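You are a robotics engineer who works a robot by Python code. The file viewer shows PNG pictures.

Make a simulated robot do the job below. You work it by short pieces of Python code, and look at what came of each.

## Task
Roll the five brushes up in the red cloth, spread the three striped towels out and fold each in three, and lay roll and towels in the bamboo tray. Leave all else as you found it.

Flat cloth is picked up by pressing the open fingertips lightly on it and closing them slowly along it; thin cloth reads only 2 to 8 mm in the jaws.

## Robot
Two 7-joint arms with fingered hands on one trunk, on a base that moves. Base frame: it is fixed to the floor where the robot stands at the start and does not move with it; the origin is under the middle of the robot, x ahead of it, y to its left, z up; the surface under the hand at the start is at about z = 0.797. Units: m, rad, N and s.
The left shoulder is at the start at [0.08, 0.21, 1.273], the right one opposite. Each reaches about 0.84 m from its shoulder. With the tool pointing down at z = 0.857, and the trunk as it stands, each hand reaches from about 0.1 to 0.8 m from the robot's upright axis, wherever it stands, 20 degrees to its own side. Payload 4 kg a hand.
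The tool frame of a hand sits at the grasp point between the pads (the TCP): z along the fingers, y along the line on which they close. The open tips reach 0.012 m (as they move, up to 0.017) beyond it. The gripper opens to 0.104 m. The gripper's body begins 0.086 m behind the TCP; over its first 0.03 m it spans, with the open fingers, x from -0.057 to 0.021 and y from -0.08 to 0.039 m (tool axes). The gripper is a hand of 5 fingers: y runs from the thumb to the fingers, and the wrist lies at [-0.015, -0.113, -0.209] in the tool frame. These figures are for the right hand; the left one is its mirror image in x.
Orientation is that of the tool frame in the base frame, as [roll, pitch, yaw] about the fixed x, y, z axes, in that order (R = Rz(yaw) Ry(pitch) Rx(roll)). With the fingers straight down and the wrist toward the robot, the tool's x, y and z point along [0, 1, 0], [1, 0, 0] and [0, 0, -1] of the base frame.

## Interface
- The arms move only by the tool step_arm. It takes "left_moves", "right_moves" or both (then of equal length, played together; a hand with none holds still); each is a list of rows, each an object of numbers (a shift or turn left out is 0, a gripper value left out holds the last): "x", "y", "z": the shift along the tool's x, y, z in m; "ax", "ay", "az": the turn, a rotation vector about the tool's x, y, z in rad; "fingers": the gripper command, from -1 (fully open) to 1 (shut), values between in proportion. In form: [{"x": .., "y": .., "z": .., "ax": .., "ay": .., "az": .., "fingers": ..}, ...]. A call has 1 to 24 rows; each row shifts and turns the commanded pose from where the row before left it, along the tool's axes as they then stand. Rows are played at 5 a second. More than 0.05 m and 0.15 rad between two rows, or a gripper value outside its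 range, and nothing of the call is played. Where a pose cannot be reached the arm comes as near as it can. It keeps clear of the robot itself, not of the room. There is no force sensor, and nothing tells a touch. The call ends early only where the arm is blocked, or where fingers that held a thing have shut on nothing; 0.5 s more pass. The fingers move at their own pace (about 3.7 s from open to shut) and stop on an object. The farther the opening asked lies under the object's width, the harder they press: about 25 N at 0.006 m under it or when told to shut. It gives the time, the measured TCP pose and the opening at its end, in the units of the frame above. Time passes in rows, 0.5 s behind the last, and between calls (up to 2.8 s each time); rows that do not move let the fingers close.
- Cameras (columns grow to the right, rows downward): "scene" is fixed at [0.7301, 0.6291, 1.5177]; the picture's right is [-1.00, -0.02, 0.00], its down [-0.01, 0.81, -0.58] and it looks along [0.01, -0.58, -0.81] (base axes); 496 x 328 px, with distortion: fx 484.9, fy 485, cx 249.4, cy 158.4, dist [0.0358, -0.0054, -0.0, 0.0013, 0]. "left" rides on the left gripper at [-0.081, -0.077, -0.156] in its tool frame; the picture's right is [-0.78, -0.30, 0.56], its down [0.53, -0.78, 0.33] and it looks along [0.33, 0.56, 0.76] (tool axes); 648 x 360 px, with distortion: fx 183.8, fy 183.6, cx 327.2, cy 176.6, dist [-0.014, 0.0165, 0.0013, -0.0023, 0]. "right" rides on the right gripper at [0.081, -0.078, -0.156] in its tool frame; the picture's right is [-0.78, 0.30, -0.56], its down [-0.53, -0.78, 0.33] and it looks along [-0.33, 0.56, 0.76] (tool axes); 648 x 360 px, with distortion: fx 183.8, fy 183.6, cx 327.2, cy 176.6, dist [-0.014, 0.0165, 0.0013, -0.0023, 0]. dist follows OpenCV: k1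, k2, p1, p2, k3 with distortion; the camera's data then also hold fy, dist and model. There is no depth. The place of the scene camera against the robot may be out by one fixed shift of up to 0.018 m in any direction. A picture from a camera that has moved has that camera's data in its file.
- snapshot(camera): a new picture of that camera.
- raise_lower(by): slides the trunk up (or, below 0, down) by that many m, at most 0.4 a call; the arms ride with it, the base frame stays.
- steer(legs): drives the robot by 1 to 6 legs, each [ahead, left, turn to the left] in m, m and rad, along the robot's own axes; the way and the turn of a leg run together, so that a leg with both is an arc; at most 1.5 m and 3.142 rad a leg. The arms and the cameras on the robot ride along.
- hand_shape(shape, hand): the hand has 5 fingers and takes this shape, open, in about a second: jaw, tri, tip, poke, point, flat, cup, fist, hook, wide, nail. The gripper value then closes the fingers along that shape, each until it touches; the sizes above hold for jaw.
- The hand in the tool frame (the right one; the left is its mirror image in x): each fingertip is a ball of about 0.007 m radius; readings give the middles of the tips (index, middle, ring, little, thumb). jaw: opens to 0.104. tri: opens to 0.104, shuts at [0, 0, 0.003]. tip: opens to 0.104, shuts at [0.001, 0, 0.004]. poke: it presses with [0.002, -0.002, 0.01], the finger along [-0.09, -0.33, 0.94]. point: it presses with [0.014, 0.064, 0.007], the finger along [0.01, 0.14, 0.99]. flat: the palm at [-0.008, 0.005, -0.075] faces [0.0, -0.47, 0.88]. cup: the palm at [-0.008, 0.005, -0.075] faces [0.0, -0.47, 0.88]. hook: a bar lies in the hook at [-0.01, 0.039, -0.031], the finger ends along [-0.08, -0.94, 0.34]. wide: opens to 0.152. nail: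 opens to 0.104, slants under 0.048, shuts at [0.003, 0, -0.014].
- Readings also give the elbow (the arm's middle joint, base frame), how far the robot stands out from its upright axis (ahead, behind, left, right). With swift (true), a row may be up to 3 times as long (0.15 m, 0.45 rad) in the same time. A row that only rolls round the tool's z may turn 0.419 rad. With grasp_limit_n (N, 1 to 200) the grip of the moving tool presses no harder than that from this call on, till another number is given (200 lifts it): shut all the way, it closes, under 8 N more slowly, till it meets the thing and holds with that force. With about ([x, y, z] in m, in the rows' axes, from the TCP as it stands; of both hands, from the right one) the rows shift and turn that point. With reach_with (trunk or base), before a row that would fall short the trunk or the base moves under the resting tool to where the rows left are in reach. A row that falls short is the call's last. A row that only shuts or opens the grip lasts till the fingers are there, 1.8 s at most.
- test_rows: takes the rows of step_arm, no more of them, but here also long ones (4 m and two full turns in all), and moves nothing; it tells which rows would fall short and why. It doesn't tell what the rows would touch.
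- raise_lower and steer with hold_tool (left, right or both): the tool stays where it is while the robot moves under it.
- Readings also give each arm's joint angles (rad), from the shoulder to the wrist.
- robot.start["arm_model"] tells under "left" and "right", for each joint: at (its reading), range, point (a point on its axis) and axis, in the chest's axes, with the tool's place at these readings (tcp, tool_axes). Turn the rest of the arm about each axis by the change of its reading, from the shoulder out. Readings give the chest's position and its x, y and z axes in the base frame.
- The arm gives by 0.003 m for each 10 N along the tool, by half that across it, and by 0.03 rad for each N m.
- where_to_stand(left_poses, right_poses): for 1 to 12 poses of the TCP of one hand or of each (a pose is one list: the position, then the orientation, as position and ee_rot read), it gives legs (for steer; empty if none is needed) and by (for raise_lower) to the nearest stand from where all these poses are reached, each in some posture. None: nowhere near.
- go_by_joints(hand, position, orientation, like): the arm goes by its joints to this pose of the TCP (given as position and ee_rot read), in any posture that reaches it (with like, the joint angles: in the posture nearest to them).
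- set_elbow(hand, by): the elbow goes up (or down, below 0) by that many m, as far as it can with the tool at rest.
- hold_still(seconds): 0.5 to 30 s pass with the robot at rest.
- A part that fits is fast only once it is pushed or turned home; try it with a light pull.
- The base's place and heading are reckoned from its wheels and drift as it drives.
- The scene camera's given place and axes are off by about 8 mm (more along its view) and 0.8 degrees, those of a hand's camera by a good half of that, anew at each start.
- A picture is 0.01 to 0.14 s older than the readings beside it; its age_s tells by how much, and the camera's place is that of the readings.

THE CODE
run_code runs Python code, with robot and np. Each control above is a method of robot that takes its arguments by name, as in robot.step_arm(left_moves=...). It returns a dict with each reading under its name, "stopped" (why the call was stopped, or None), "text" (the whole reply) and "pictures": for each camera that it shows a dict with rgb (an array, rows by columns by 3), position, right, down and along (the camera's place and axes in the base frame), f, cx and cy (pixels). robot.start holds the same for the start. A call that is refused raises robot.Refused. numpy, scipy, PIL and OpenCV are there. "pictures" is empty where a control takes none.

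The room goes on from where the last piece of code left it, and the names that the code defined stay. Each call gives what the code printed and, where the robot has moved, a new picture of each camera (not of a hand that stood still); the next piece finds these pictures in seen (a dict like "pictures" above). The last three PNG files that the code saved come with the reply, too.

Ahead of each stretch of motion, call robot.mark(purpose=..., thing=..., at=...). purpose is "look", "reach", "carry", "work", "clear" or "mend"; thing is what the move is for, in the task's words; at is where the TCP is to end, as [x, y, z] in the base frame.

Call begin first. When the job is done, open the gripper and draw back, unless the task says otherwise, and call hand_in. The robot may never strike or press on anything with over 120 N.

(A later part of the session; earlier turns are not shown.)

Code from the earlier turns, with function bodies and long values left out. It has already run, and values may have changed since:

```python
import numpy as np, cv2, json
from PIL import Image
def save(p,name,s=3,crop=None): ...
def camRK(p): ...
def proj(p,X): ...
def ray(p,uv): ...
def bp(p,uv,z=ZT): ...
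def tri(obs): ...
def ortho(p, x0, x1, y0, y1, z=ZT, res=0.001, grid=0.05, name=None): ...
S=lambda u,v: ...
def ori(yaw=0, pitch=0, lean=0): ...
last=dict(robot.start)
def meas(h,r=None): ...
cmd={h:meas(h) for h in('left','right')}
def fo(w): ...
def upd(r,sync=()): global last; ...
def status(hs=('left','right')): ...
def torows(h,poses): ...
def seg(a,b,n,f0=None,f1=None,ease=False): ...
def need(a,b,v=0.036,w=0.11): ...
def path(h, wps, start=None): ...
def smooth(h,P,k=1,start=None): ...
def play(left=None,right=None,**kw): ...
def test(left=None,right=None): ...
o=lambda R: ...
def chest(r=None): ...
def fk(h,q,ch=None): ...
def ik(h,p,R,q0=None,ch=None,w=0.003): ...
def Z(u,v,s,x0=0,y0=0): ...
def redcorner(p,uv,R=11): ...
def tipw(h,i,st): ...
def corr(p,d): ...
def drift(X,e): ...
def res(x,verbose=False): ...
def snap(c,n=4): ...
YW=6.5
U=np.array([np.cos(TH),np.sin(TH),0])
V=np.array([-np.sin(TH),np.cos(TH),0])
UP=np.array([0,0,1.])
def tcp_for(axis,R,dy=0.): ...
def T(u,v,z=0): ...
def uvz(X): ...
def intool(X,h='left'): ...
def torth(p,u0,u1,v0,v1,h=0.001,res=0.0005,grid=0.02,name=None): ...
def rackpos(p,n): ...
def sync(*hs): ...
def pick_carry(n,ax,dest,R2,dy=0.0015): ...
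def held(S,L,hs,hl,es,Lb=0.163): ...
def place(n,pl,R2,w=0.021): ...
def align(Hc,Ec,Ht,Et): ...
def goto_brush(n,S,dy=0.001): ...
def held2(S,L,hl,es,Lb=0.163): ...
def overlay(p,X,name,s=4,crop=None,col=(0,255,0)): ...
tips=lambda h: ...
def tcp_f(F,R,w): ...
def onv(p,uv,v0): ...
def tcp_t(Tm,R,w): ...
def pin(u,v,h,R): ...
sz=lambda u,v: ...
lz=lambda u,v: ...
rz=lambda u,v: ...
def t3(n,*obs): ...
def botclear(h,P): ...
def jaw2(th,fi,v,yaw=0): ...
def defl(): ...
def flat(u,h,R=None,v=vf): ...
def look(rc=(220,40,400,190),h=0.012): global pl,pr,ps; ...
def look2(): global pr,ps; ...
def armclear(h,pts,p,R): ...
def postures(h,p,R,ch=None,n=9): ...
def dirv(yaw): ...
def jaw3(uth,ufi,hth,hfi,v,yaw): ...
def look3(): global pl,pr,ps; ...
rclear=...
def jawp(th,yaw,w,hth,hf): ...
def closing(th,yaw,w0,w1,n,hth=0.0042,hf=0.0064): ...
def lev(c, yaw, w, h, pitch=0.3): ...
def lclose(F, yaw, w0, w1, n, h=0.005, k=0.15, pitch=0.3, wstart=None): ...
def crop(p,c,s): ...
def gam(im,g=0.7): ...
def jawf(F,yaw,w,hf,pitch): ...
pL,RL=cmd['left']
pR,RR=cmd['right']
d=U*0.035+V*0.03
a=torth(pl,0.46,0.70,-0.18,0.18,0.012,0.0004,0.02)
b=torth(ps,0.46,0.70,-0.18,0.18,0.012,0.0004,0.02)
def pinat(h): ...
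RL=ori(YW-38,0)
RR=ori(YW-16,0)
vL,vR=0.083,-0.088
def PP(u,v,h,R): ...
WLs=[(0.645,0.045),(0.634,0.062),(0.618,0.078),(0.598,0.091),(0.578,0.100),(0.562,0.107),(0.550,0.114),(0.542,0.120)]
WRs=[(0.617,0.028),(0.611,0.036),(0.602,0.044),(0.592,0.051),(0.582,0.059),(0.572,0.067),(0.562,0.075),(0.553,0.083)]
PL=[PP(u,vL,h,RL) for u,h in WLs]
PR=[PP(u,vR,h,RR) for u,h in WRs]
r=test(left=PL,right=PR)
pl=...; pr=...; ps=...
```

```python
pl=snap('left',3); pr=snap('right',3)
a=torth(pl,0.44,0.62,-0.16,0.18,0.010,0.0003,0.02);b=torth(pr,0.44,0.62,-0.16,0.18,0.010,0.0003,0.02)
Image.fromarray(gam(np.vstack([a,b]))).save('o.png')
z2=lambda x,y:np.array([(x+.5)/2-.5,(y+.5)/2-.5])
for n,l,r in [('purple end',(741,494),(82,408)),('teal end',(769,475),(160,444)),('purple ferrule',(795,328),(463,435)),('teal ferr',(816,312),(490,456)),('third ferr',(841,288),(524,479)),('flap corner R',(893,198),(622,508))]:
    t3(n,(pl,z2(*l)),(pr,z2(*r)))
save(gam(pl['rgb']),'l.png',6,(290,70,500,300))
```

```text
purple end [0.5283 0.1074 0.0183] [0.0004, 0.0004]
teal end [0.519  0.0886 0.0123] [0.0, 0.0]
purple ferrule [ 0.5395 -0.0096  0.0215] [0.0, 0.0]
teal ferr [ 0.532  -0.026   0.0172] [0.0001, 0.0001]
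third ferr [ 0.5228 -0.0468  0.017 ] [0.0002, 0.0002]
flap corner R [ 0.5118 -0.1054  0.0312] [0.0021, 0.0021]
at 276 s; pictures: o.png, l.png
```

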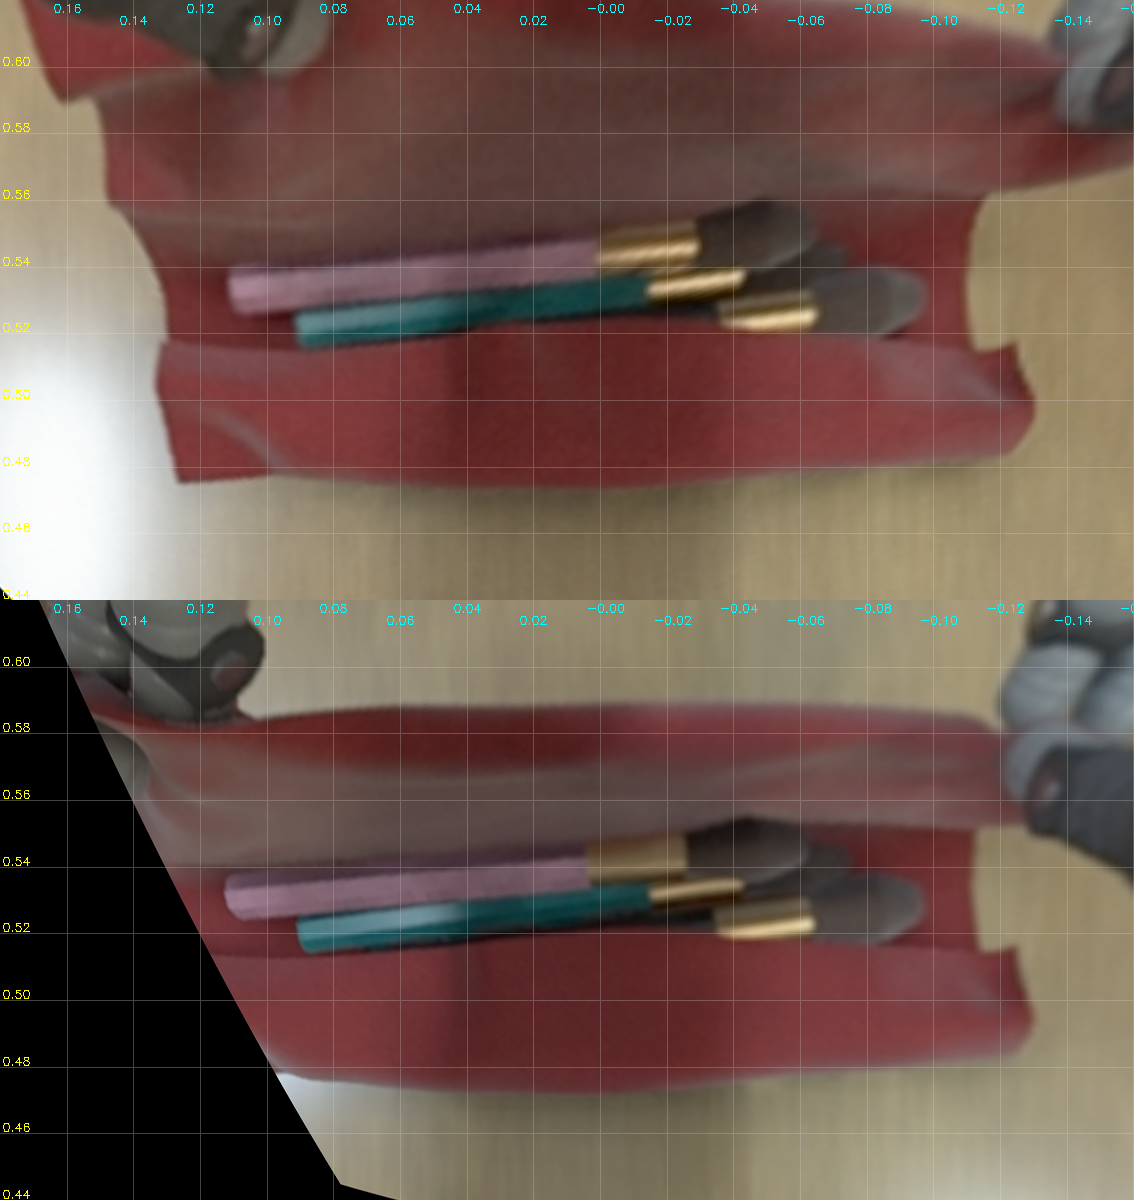

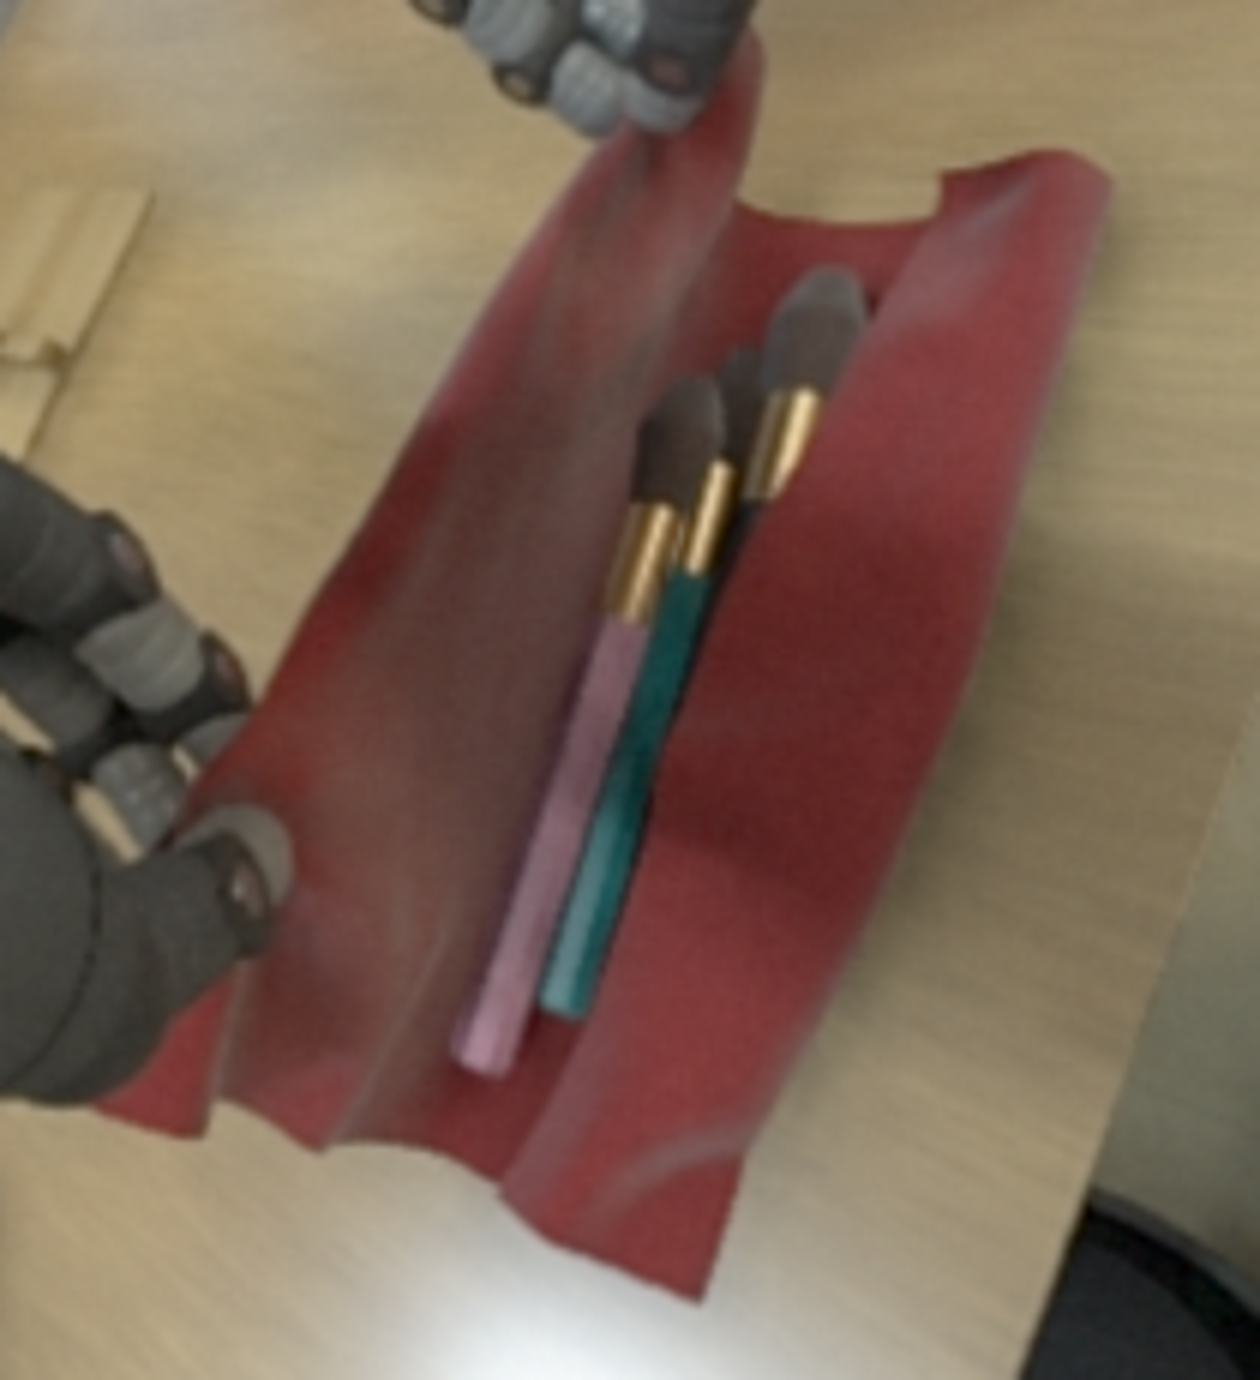

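```python
WLs=[(0.556,0.112),(0.574,0.102),(0.594,0.091),(0.614,0.077),(0.631,0.060),(0.643,0.041),(0.650,0.022),(0.652,0.010)]
WRs=[(0.563,0.075),(0.574,0.066),(0.585,0.057),(0.596,0.047),(0.606,0.037),(0.614,0.026),(0.619,0.016),(0.622,0.009)]
PL=[PP(u,vL,h,RL) for u,h in WLs];PR=[PP(u,vR,h,RR) for u,h in WRs]
FL=np.array([0.652,vL])+dirv(-38)*0.009;FR=np.array([0.622,vR])+dirv(-16)*0.009
PL+=[jawf(FL,-38,0.014,0.0062,-4),jawf(FL,-38,0.018,0.006,-9)]+[jawf(FL+np.array([0.042,-0.008])*t,-38,0.018+0.012*t,0.006,-9-2*t) for t in np.linspace(0,1,7)[1:]]
PR+=[jawf(FR,-16,0.014,0.0062,-4),jawf(FR,-16,0.018,0.006,-9)]+[jawf(FR+np.array([0.040,-0.006])*t,-16,0.018+0.012*t,0.006,-9-2*t) for t in np.linspace(0,1,7)[1:]]
q=None;m=9
for p,R,_ in PR:
    q,e,er,pts=ik('right',p,R,q);m=min(m,armclear('right',pts,p,R))
print(m)
r=test(left=PL,right=PR)
if r['text'].startswith('every'):
    robot.mark(purpose='mend',thing='red cloth with the five brushes',at=[float(x) for x in PR[-1][0]])
    play(left=PL,right=PR);status();print(rclear())
    pl=snap('left',2); pr=snap('right',2);ps=snap('scene',3);save(pl,'l.png',2);save(pr,'r.png',2);torth(pl,0.46,0.76,-0.18,0.18,0.004,0.0004,0.02,'o.png');pass
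```

```text
0.07107407238772022
every row is in reach
left fingertips at the last pose, as now bent (base frame): [[0.677, 0.148, 0.807], [0.687, 0.162, 0.806], [0.693, 0.177, 0.809], [0.705, 0.188, 0.822], [0.668, 0.159, 0.812]]
right fingertips at the last pose, as now bent (base frame): [[0.667, -0.012, 0.807], [0.666, -0.029, 0.806], [0.661, -0.046, 0.809], [0.663, -0.06, 0.821], [0.654, -0.015, 0.812]]
left p [0.6714 0.1578 0.8136] err mm [ 0.3 -1.4  2.5] rot [-0.4 -0.1  0.1] open 0.0309 elbow [0.348, 0.317, 1.126] q [0.346, 1.405, -1.808, 0.77, 1.763, -0.841, -0.3]
right p [ 0.6567 -0.016   0.8137] err mm [-0.2  0.5  2.6] rot [-0.4 -0.  -0.2] open 0.0297 elbow [0.289, -0.068, 0.983] q [-0.709, 0.942, 0.782, 0.969, -0.777, -1.278, 0.375]
t 281.6 stopped None chest [0.0388, -0.0491, 1.1709]
(np.float64(0.07), array([ 0.279, -0.1  ,  0.186]))
at 282 s; pictures: scene, right, left, l.png, r.png, o.png
```

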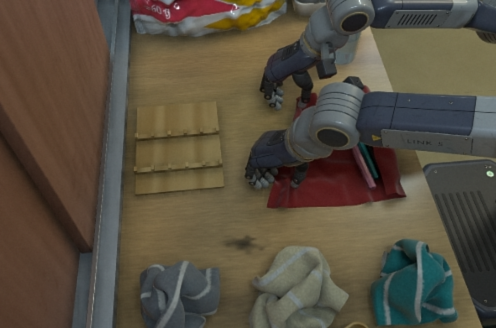

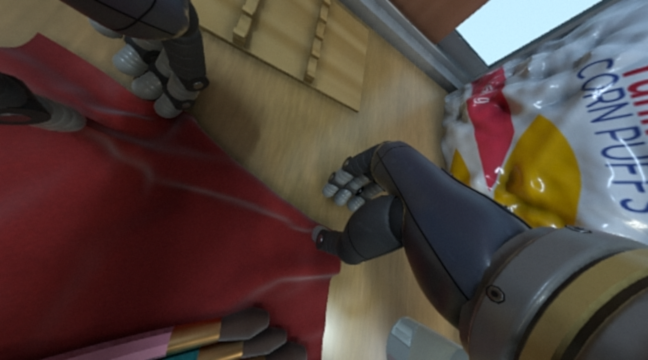

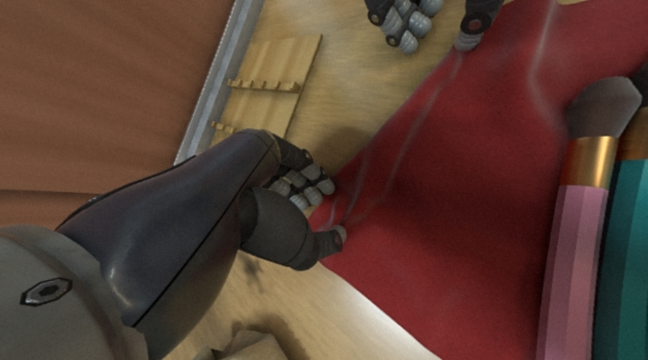

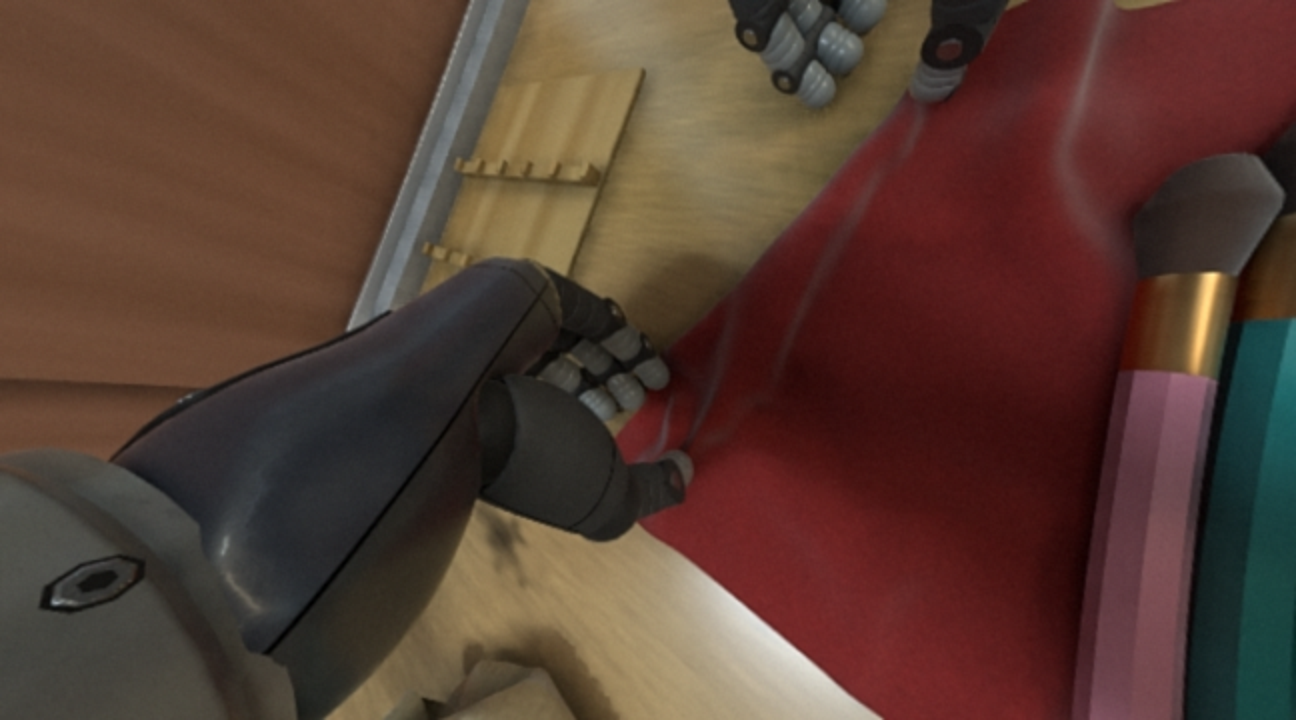

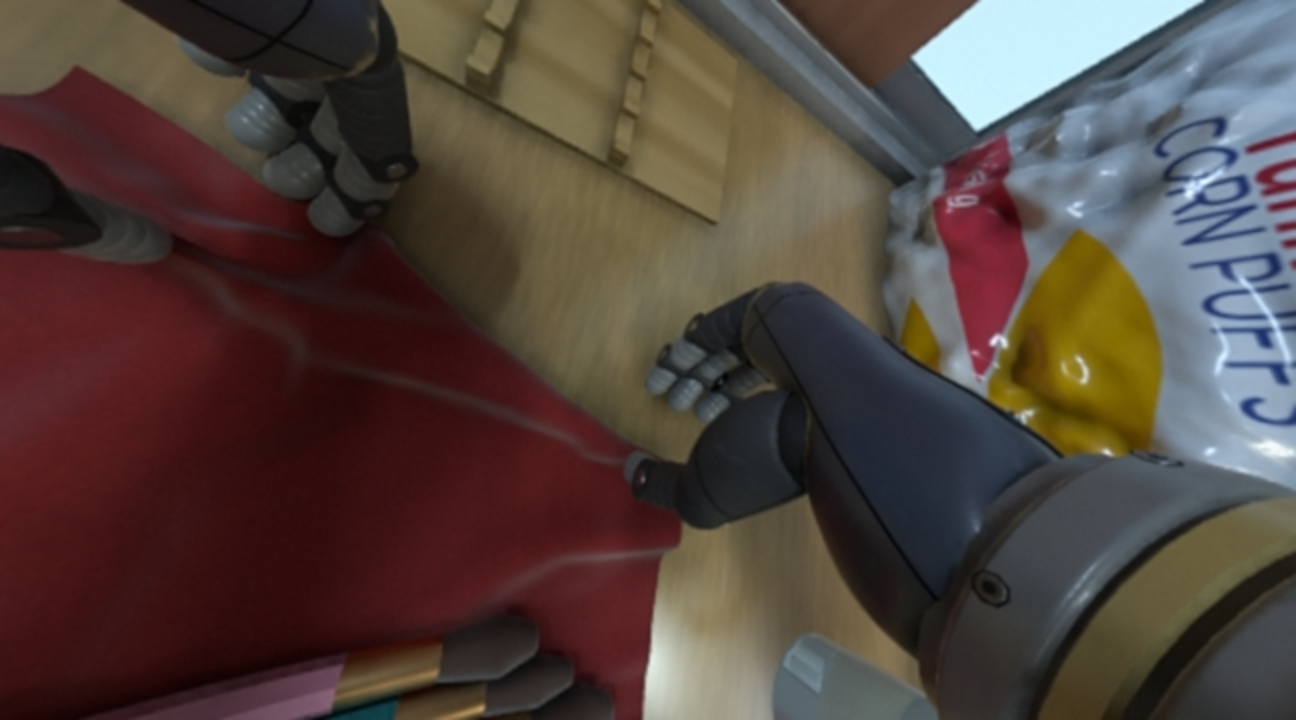

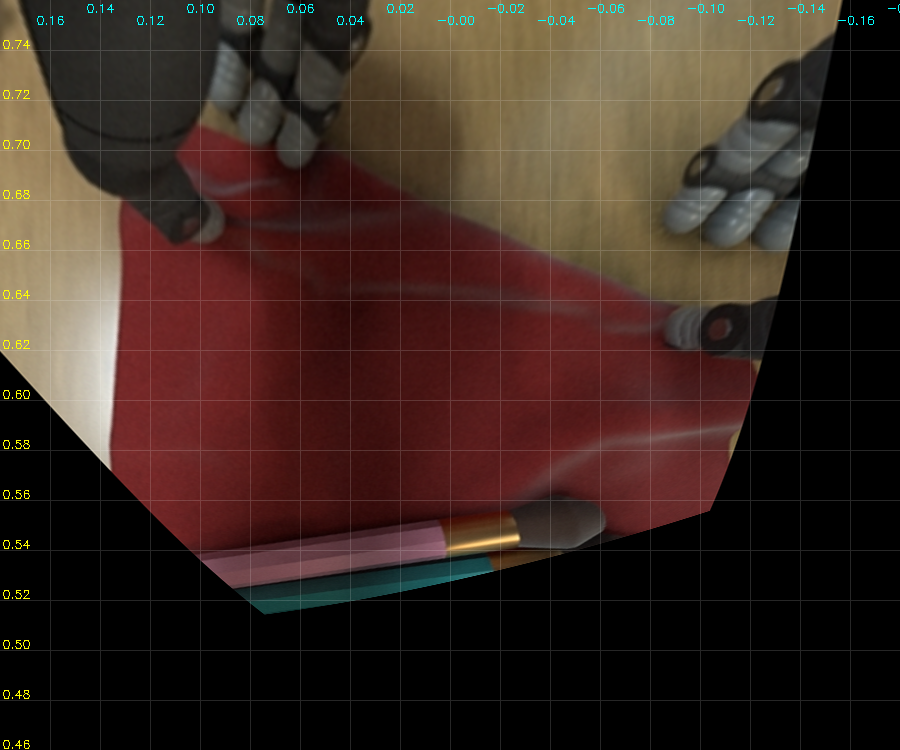

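```python
pR,RR_=cmd['right'];pL,RL_=cmd['left']
PR=smooth('right',path('right',[(pR+UP*0.03,RR_,0.05,2),(T(0.53,-0.075,0.095),ori(YW-2,6),0.06,5),(T(0.47,-0.095,0.105),ori(YW+16,8),0.07,3),(T(0.40,-0.165,0.118),ori(YW+32,10),0.08,3),(T(0.325,-0.283,0.134),ori(50,12),0.104,5)]))
R1=ori(YW,16);vf=0.0
PL=smooth('left',path('left',[(pL+UP*0.03,RL_,0.05,2),(T(0.58,0.10,0.10),ori(YW-36,0),0.07,5),(T(0.52,0.075,0.10),ori(YW-26,6),0.09,4),(flat(0.53,0.105,R1,vf),R1,0.104,7)]))
print(botclear('right',PR),botclear('left',PL))
r=test(left=PL,right=PR)
if r['text'].startswith('every'):
    robot.mark(purpose='reach',thing='red cloth with the five brushes',at=[float(x) for x in PL[-1][0]])
    play(left=PL,right=PR);upd(robot.hand_shape(shape='flat',hand='left'));status()
    look()
```

```text
0.036 0.194
every row is in reach
left fingertips at the last pose, as now bent (base frame): [[0.455, 0.045, 0.857], [0.452, 0.062, 0.857], [0.449, 0.078, 0.86], [0.445, 0.094, 0.874], [0.41, 0.047, 0.846]]
right fingertips at the last pose, as now bent (base frame): [[0.366, -0.222, 0.93], [0.378, -0.235, 0.931], [0.39, -0.246, 0.935], [0.401, -0.256, 0.947], [0.342, -0.262, 0.922]]
left p [0.4301 0.0479 0.8547] err mm [-0.4 -1.2  0.5] rot [-0.   0.2  0.2] open 0.0 elbow [0.284, 0.343, 1.021] q [0.553, 1.021, -2.009, 2.129, -0.037, -1.663, 1.674]
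right p [ 0.3553 -0.2452  0.9303] err mm [ 0.4 -0.8 -0.7] rot [-0.3  0.2  0. ] open 0.1008 elbow [0.056, -0.344, 0.898] q [-0.881, -0.433, 1.618, 2.377, 1.34, -1.737, -0.721]
t 287.4 stopped None chest [0.0381, -0.0504, 1.1707]
at 287 s; pictures: scene, right, left, o.png, l.png, r.png
```

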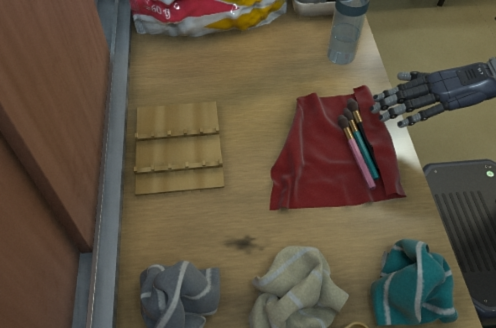

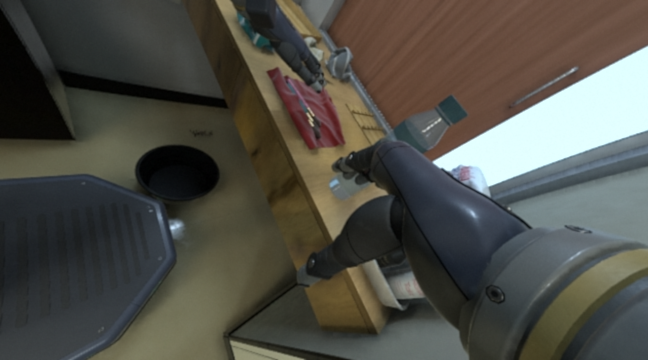

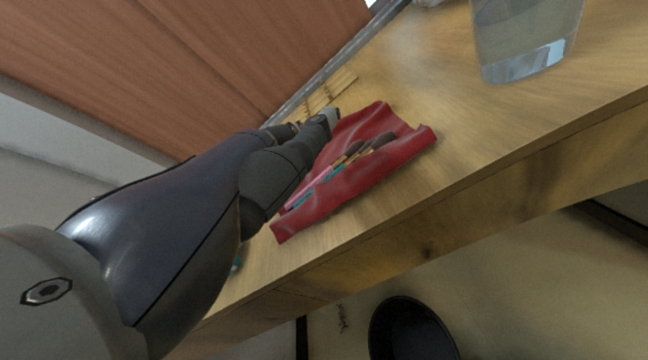

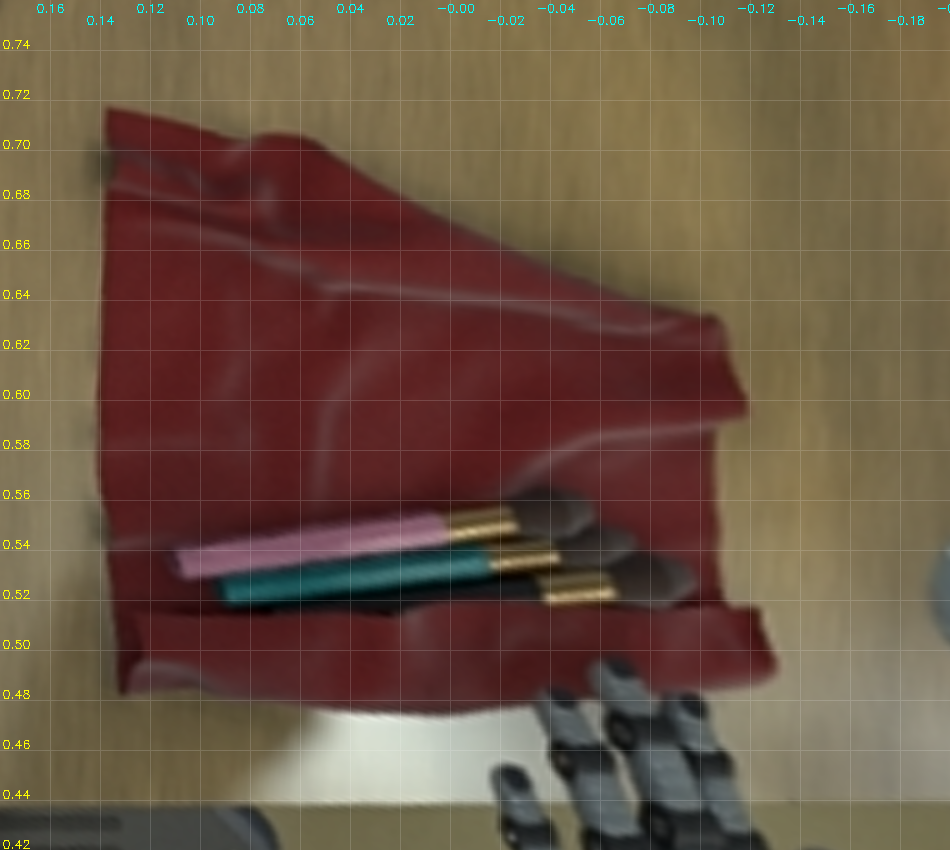

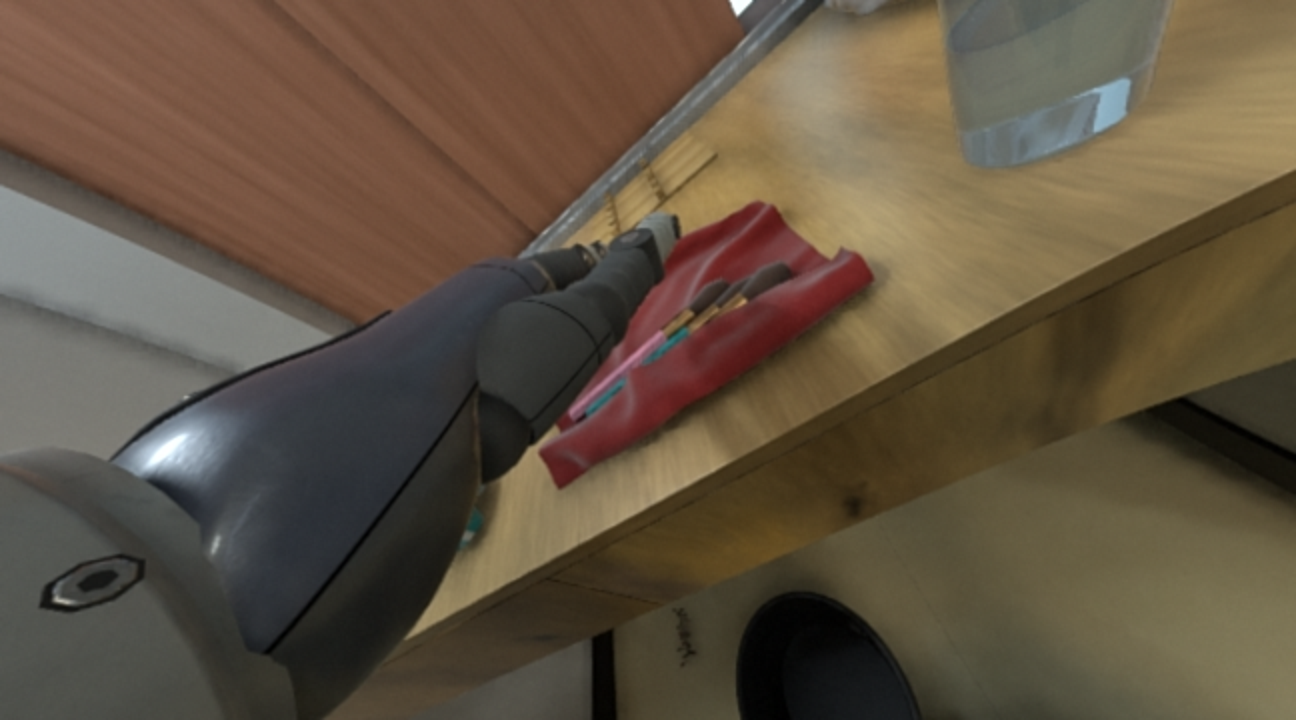

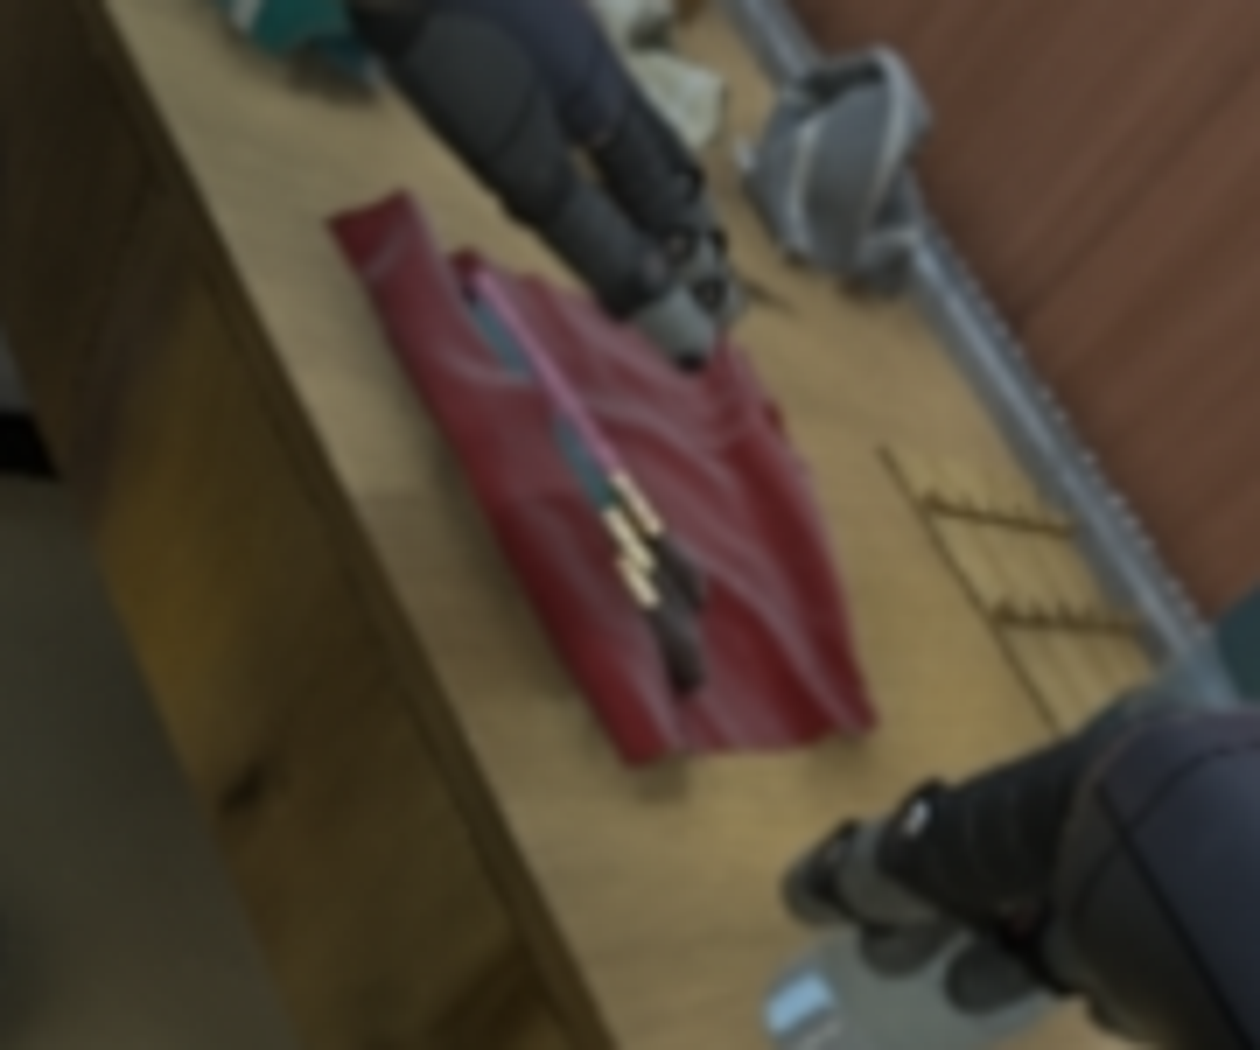

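```python
Rs=ori(YW+2,28)
def fl(u,h,R=None): R=Rs if R is None else R;return (flat(u,h,R,vf),R,None)
P=path('left',[(fl(0.494,0.05)[0],Rs,None,4),(fl(0.494,0.028)[0],Rs,None,2),(fl(0.496,0.0202)[0],Rs,None,2),(fl(0.545,0.0200)[0],Rs,None,6)])
robot.mark(purpose='work',thing='red cloth with the five brushes',at=[float(x) for x in P[-1][0]])
play(left=P)
print([uvz(x) for x in tips('left')],defl())
def look2():
    global ps,pr
    ps=snap('scene',4); pr=snap('right',3)
    torth(ps,0.44,0.76,-0.16,0.18,0.012,0.0004,0.02,'o.png'); save(gam(pr['rgb']),'r.png',8,(250,50,380,170));save(gam(ps['rgb']),'s.png',7,(260,75,420,220))
look2()
```

```text
[array([ 0.5333, -0.0125,  0.0225]), array([0.544 , 0.0097, 0.0226]), array([0.5344, 0.0308, 0.022 ]), array([0.508 , 0.0532, 0.0211]), array([ 0.4898, -0.0439,  0.0235])] (array([-0.2,  0.6,  0.3, -2. ,  0.6]), array([ 0.1, -1.1,  1.7]))
at 292 s; pictures: scene, left, o.png, r.png, s.png
```

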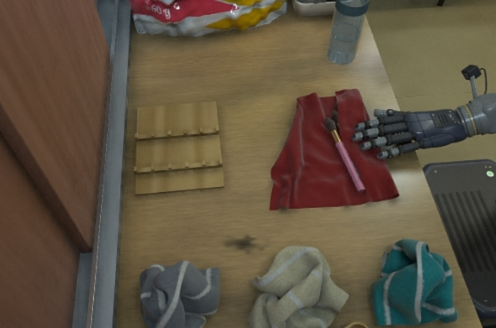

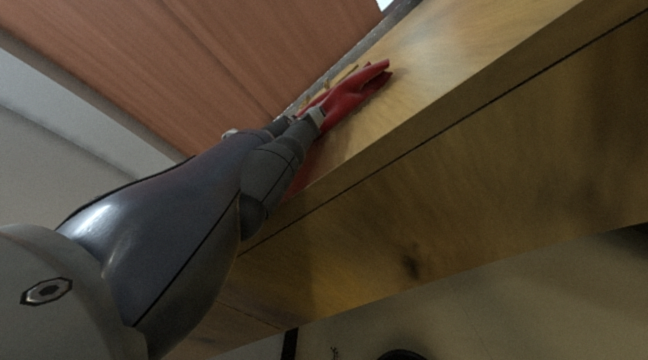

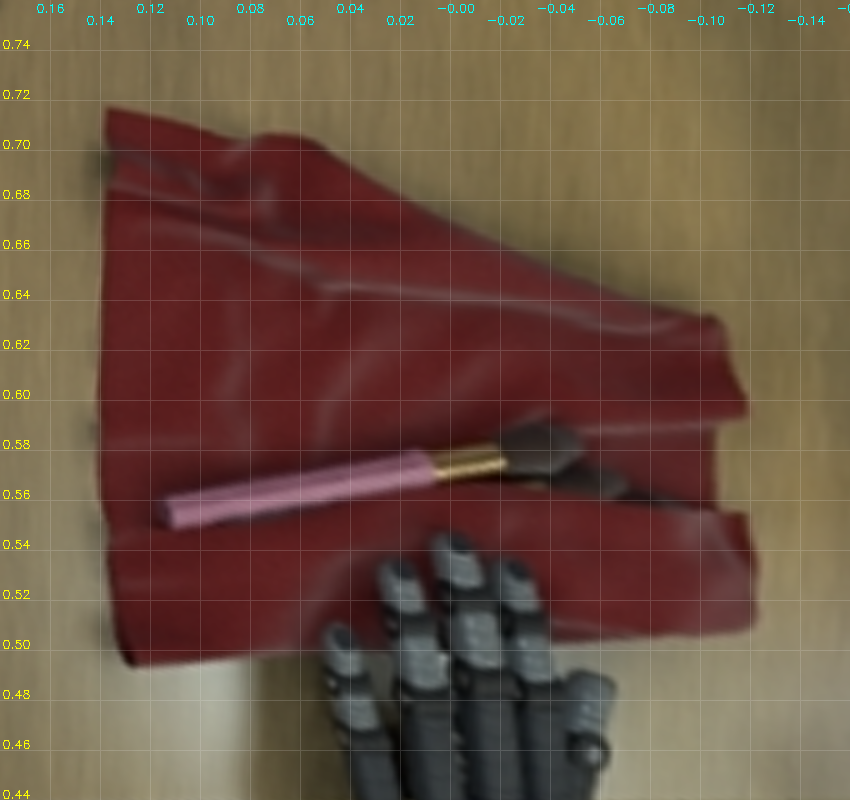

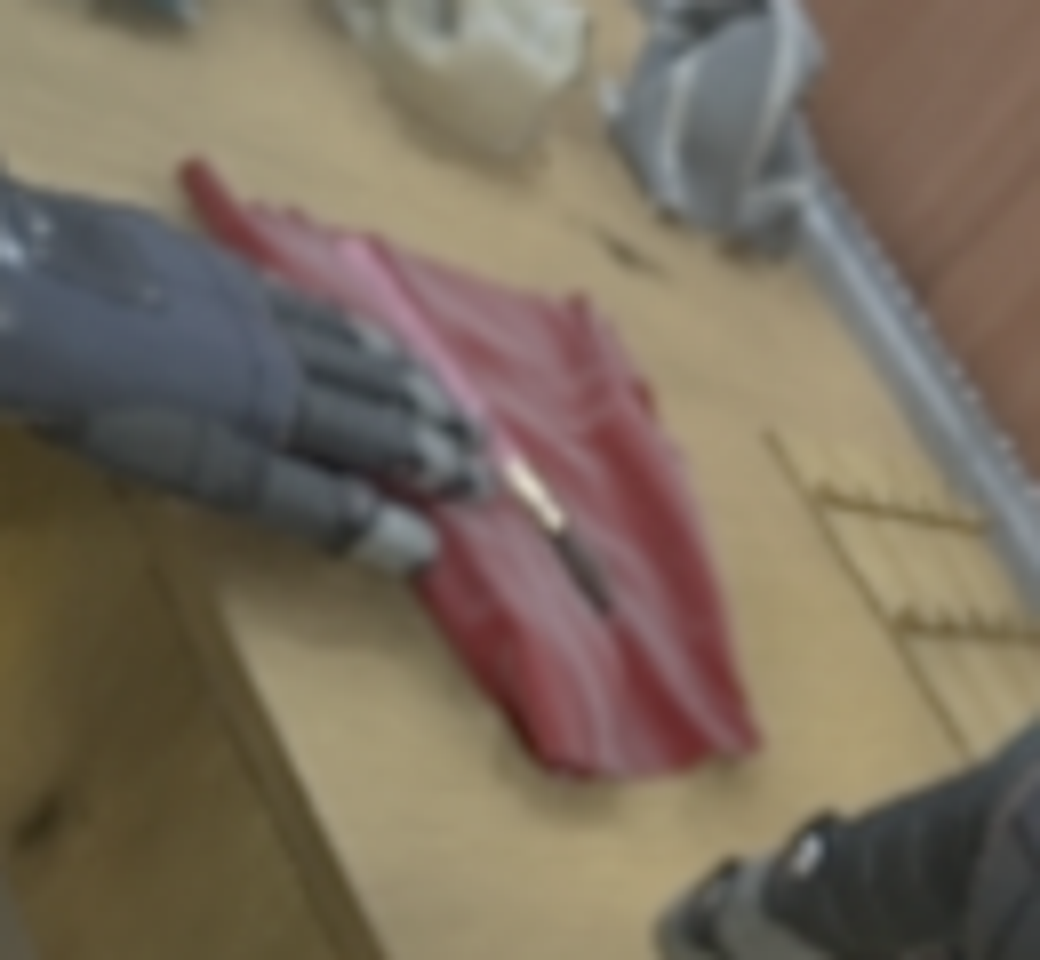

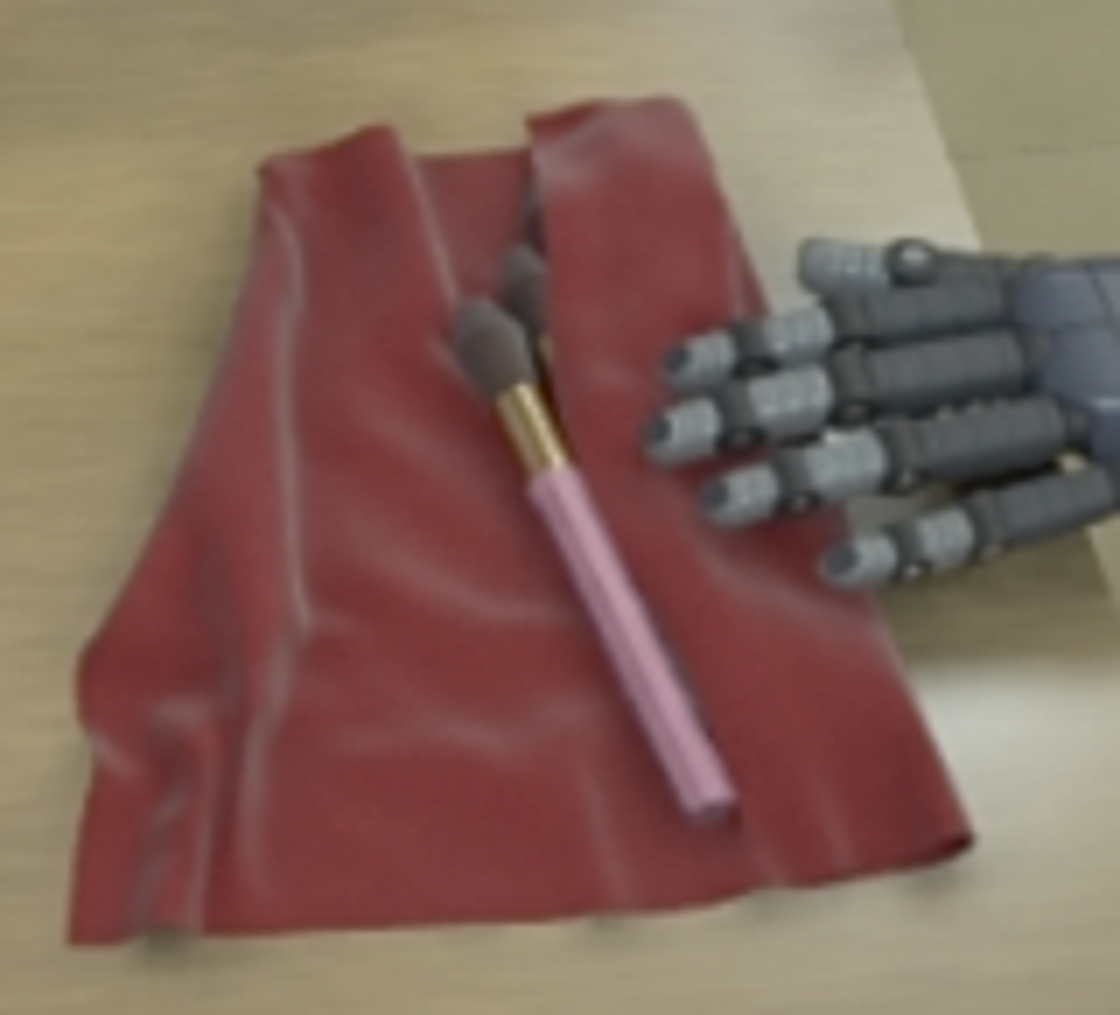

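```python
P=path('left',[(fl(0.575,0.0204)[0],Rs,None,4)])
robot.mark(purpose='work',thing='red cloth with the five brushes',at=[float(x) for x in P[-1][0]])
play(left=P)
print([uvz(x) for x in tips('left')],defl());look2()
```

```text
[array([ 0.5644, -0.0119,  0.0234]), array([0.5745, 0.0089, 0.0213]), array([0.5646, 0.0307, 0.0217]), array([0.5382, 0.0531, 0.0231]), array([ 0.52  , -0.044 ,  0.0232])] (array([ 1.1, -0.4,  0.3,  0.1,  0.6]), array([ 0.1, -1. ,  1.2]))
at 294 s; pictures: scene, left, o.png, r.png, s.png
```

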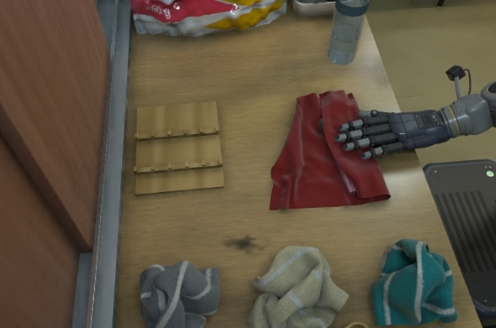

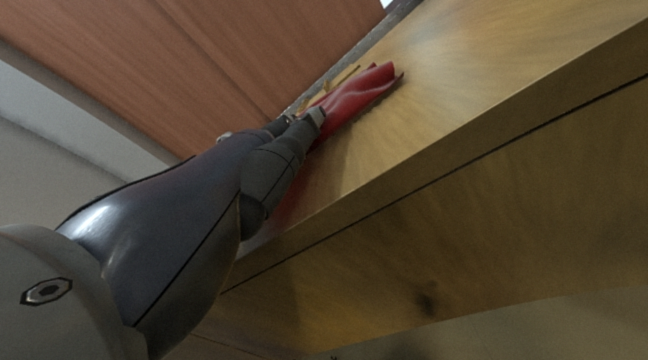

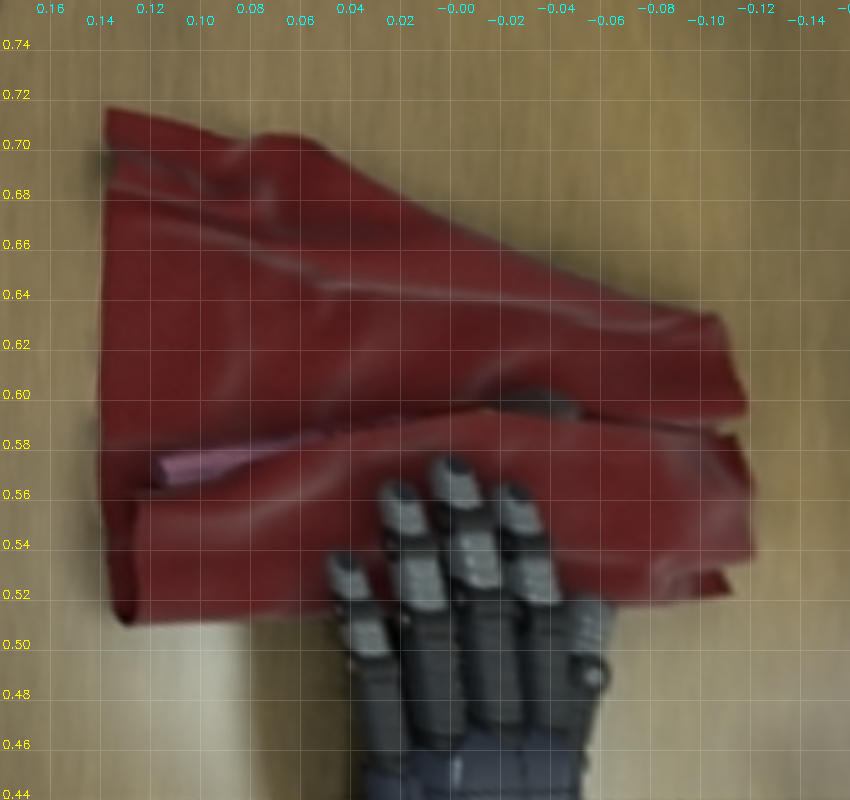

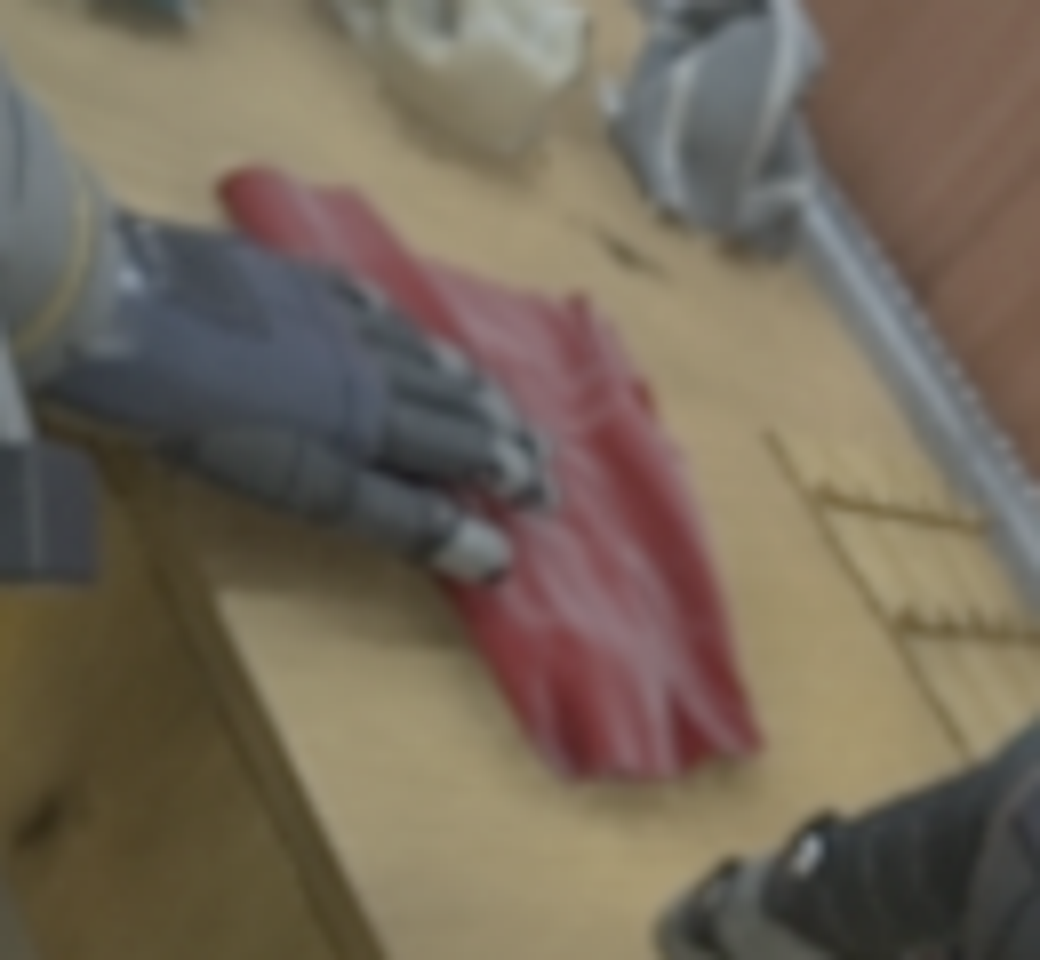

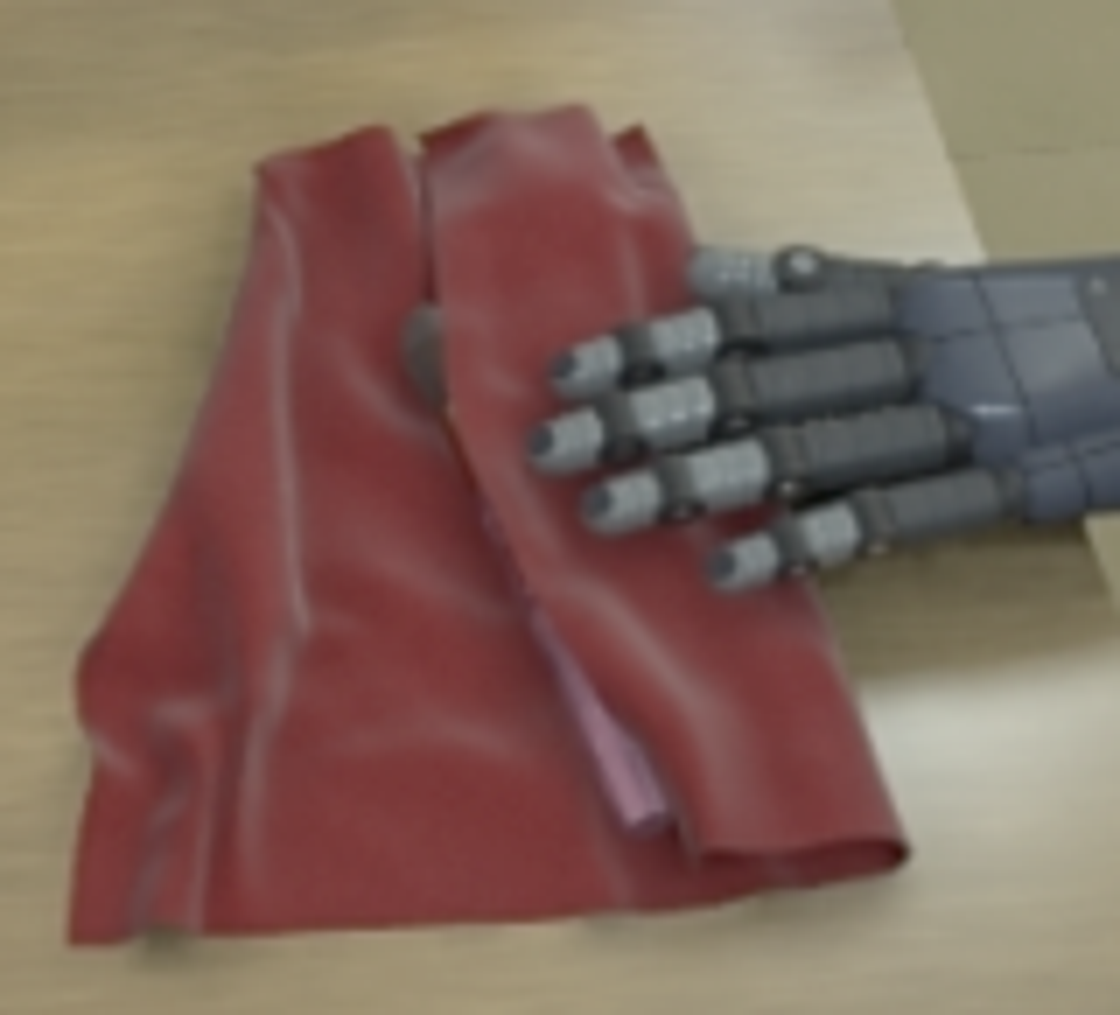

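```python
Rp=ori(YW-10,-4)
tgt=T(0.574,0.135,0.05)-Rp@np.array([-0.014,0.063,0.0])
robot.mark(purpose='mend',thing='brushes',at=[float(x) for x in tgt])
P=path('left',[(fl(0.575,0.04)[0],Rs,None,2),(flat(0.60,0.10,ori(YW-2,12),0.06),ori(YW-2,12),None,3)])
play(left=P)
upd(robot.hand_shape(shape='point',hand='left'))
play(left=path('left',[(tgt,Rp,None,4)]))
print(last['left_fingertips'],[uvz(x) for x in tips('left')])
look2();pl=snap('left',2);torth(pl,0.48,0.66,-0.14,0.18,0.008,0.0003,0.02,'r.png');pass
```

```text
[[-0.0135, 0.0633, -0.0001], [0.0107, -0.0067, -0.0573], [0.0249, -0.0101, -0.0624], [0.0374, -0.0087, -0.0667], [-0.0166, 0.0311, -0.0277]] [array([0.5746, 0.1356, 0.051 ]), array([0.514 , 0.1706, 0.113 ]), array([0.5134, 0.1852, 0.1184]), array([0.5172, 0.1972, 0.1226]), array([0.5444, 0.1377, 0.0808])]
at 298 s; pictures: scene, left, o.png, s.png, r.png
```

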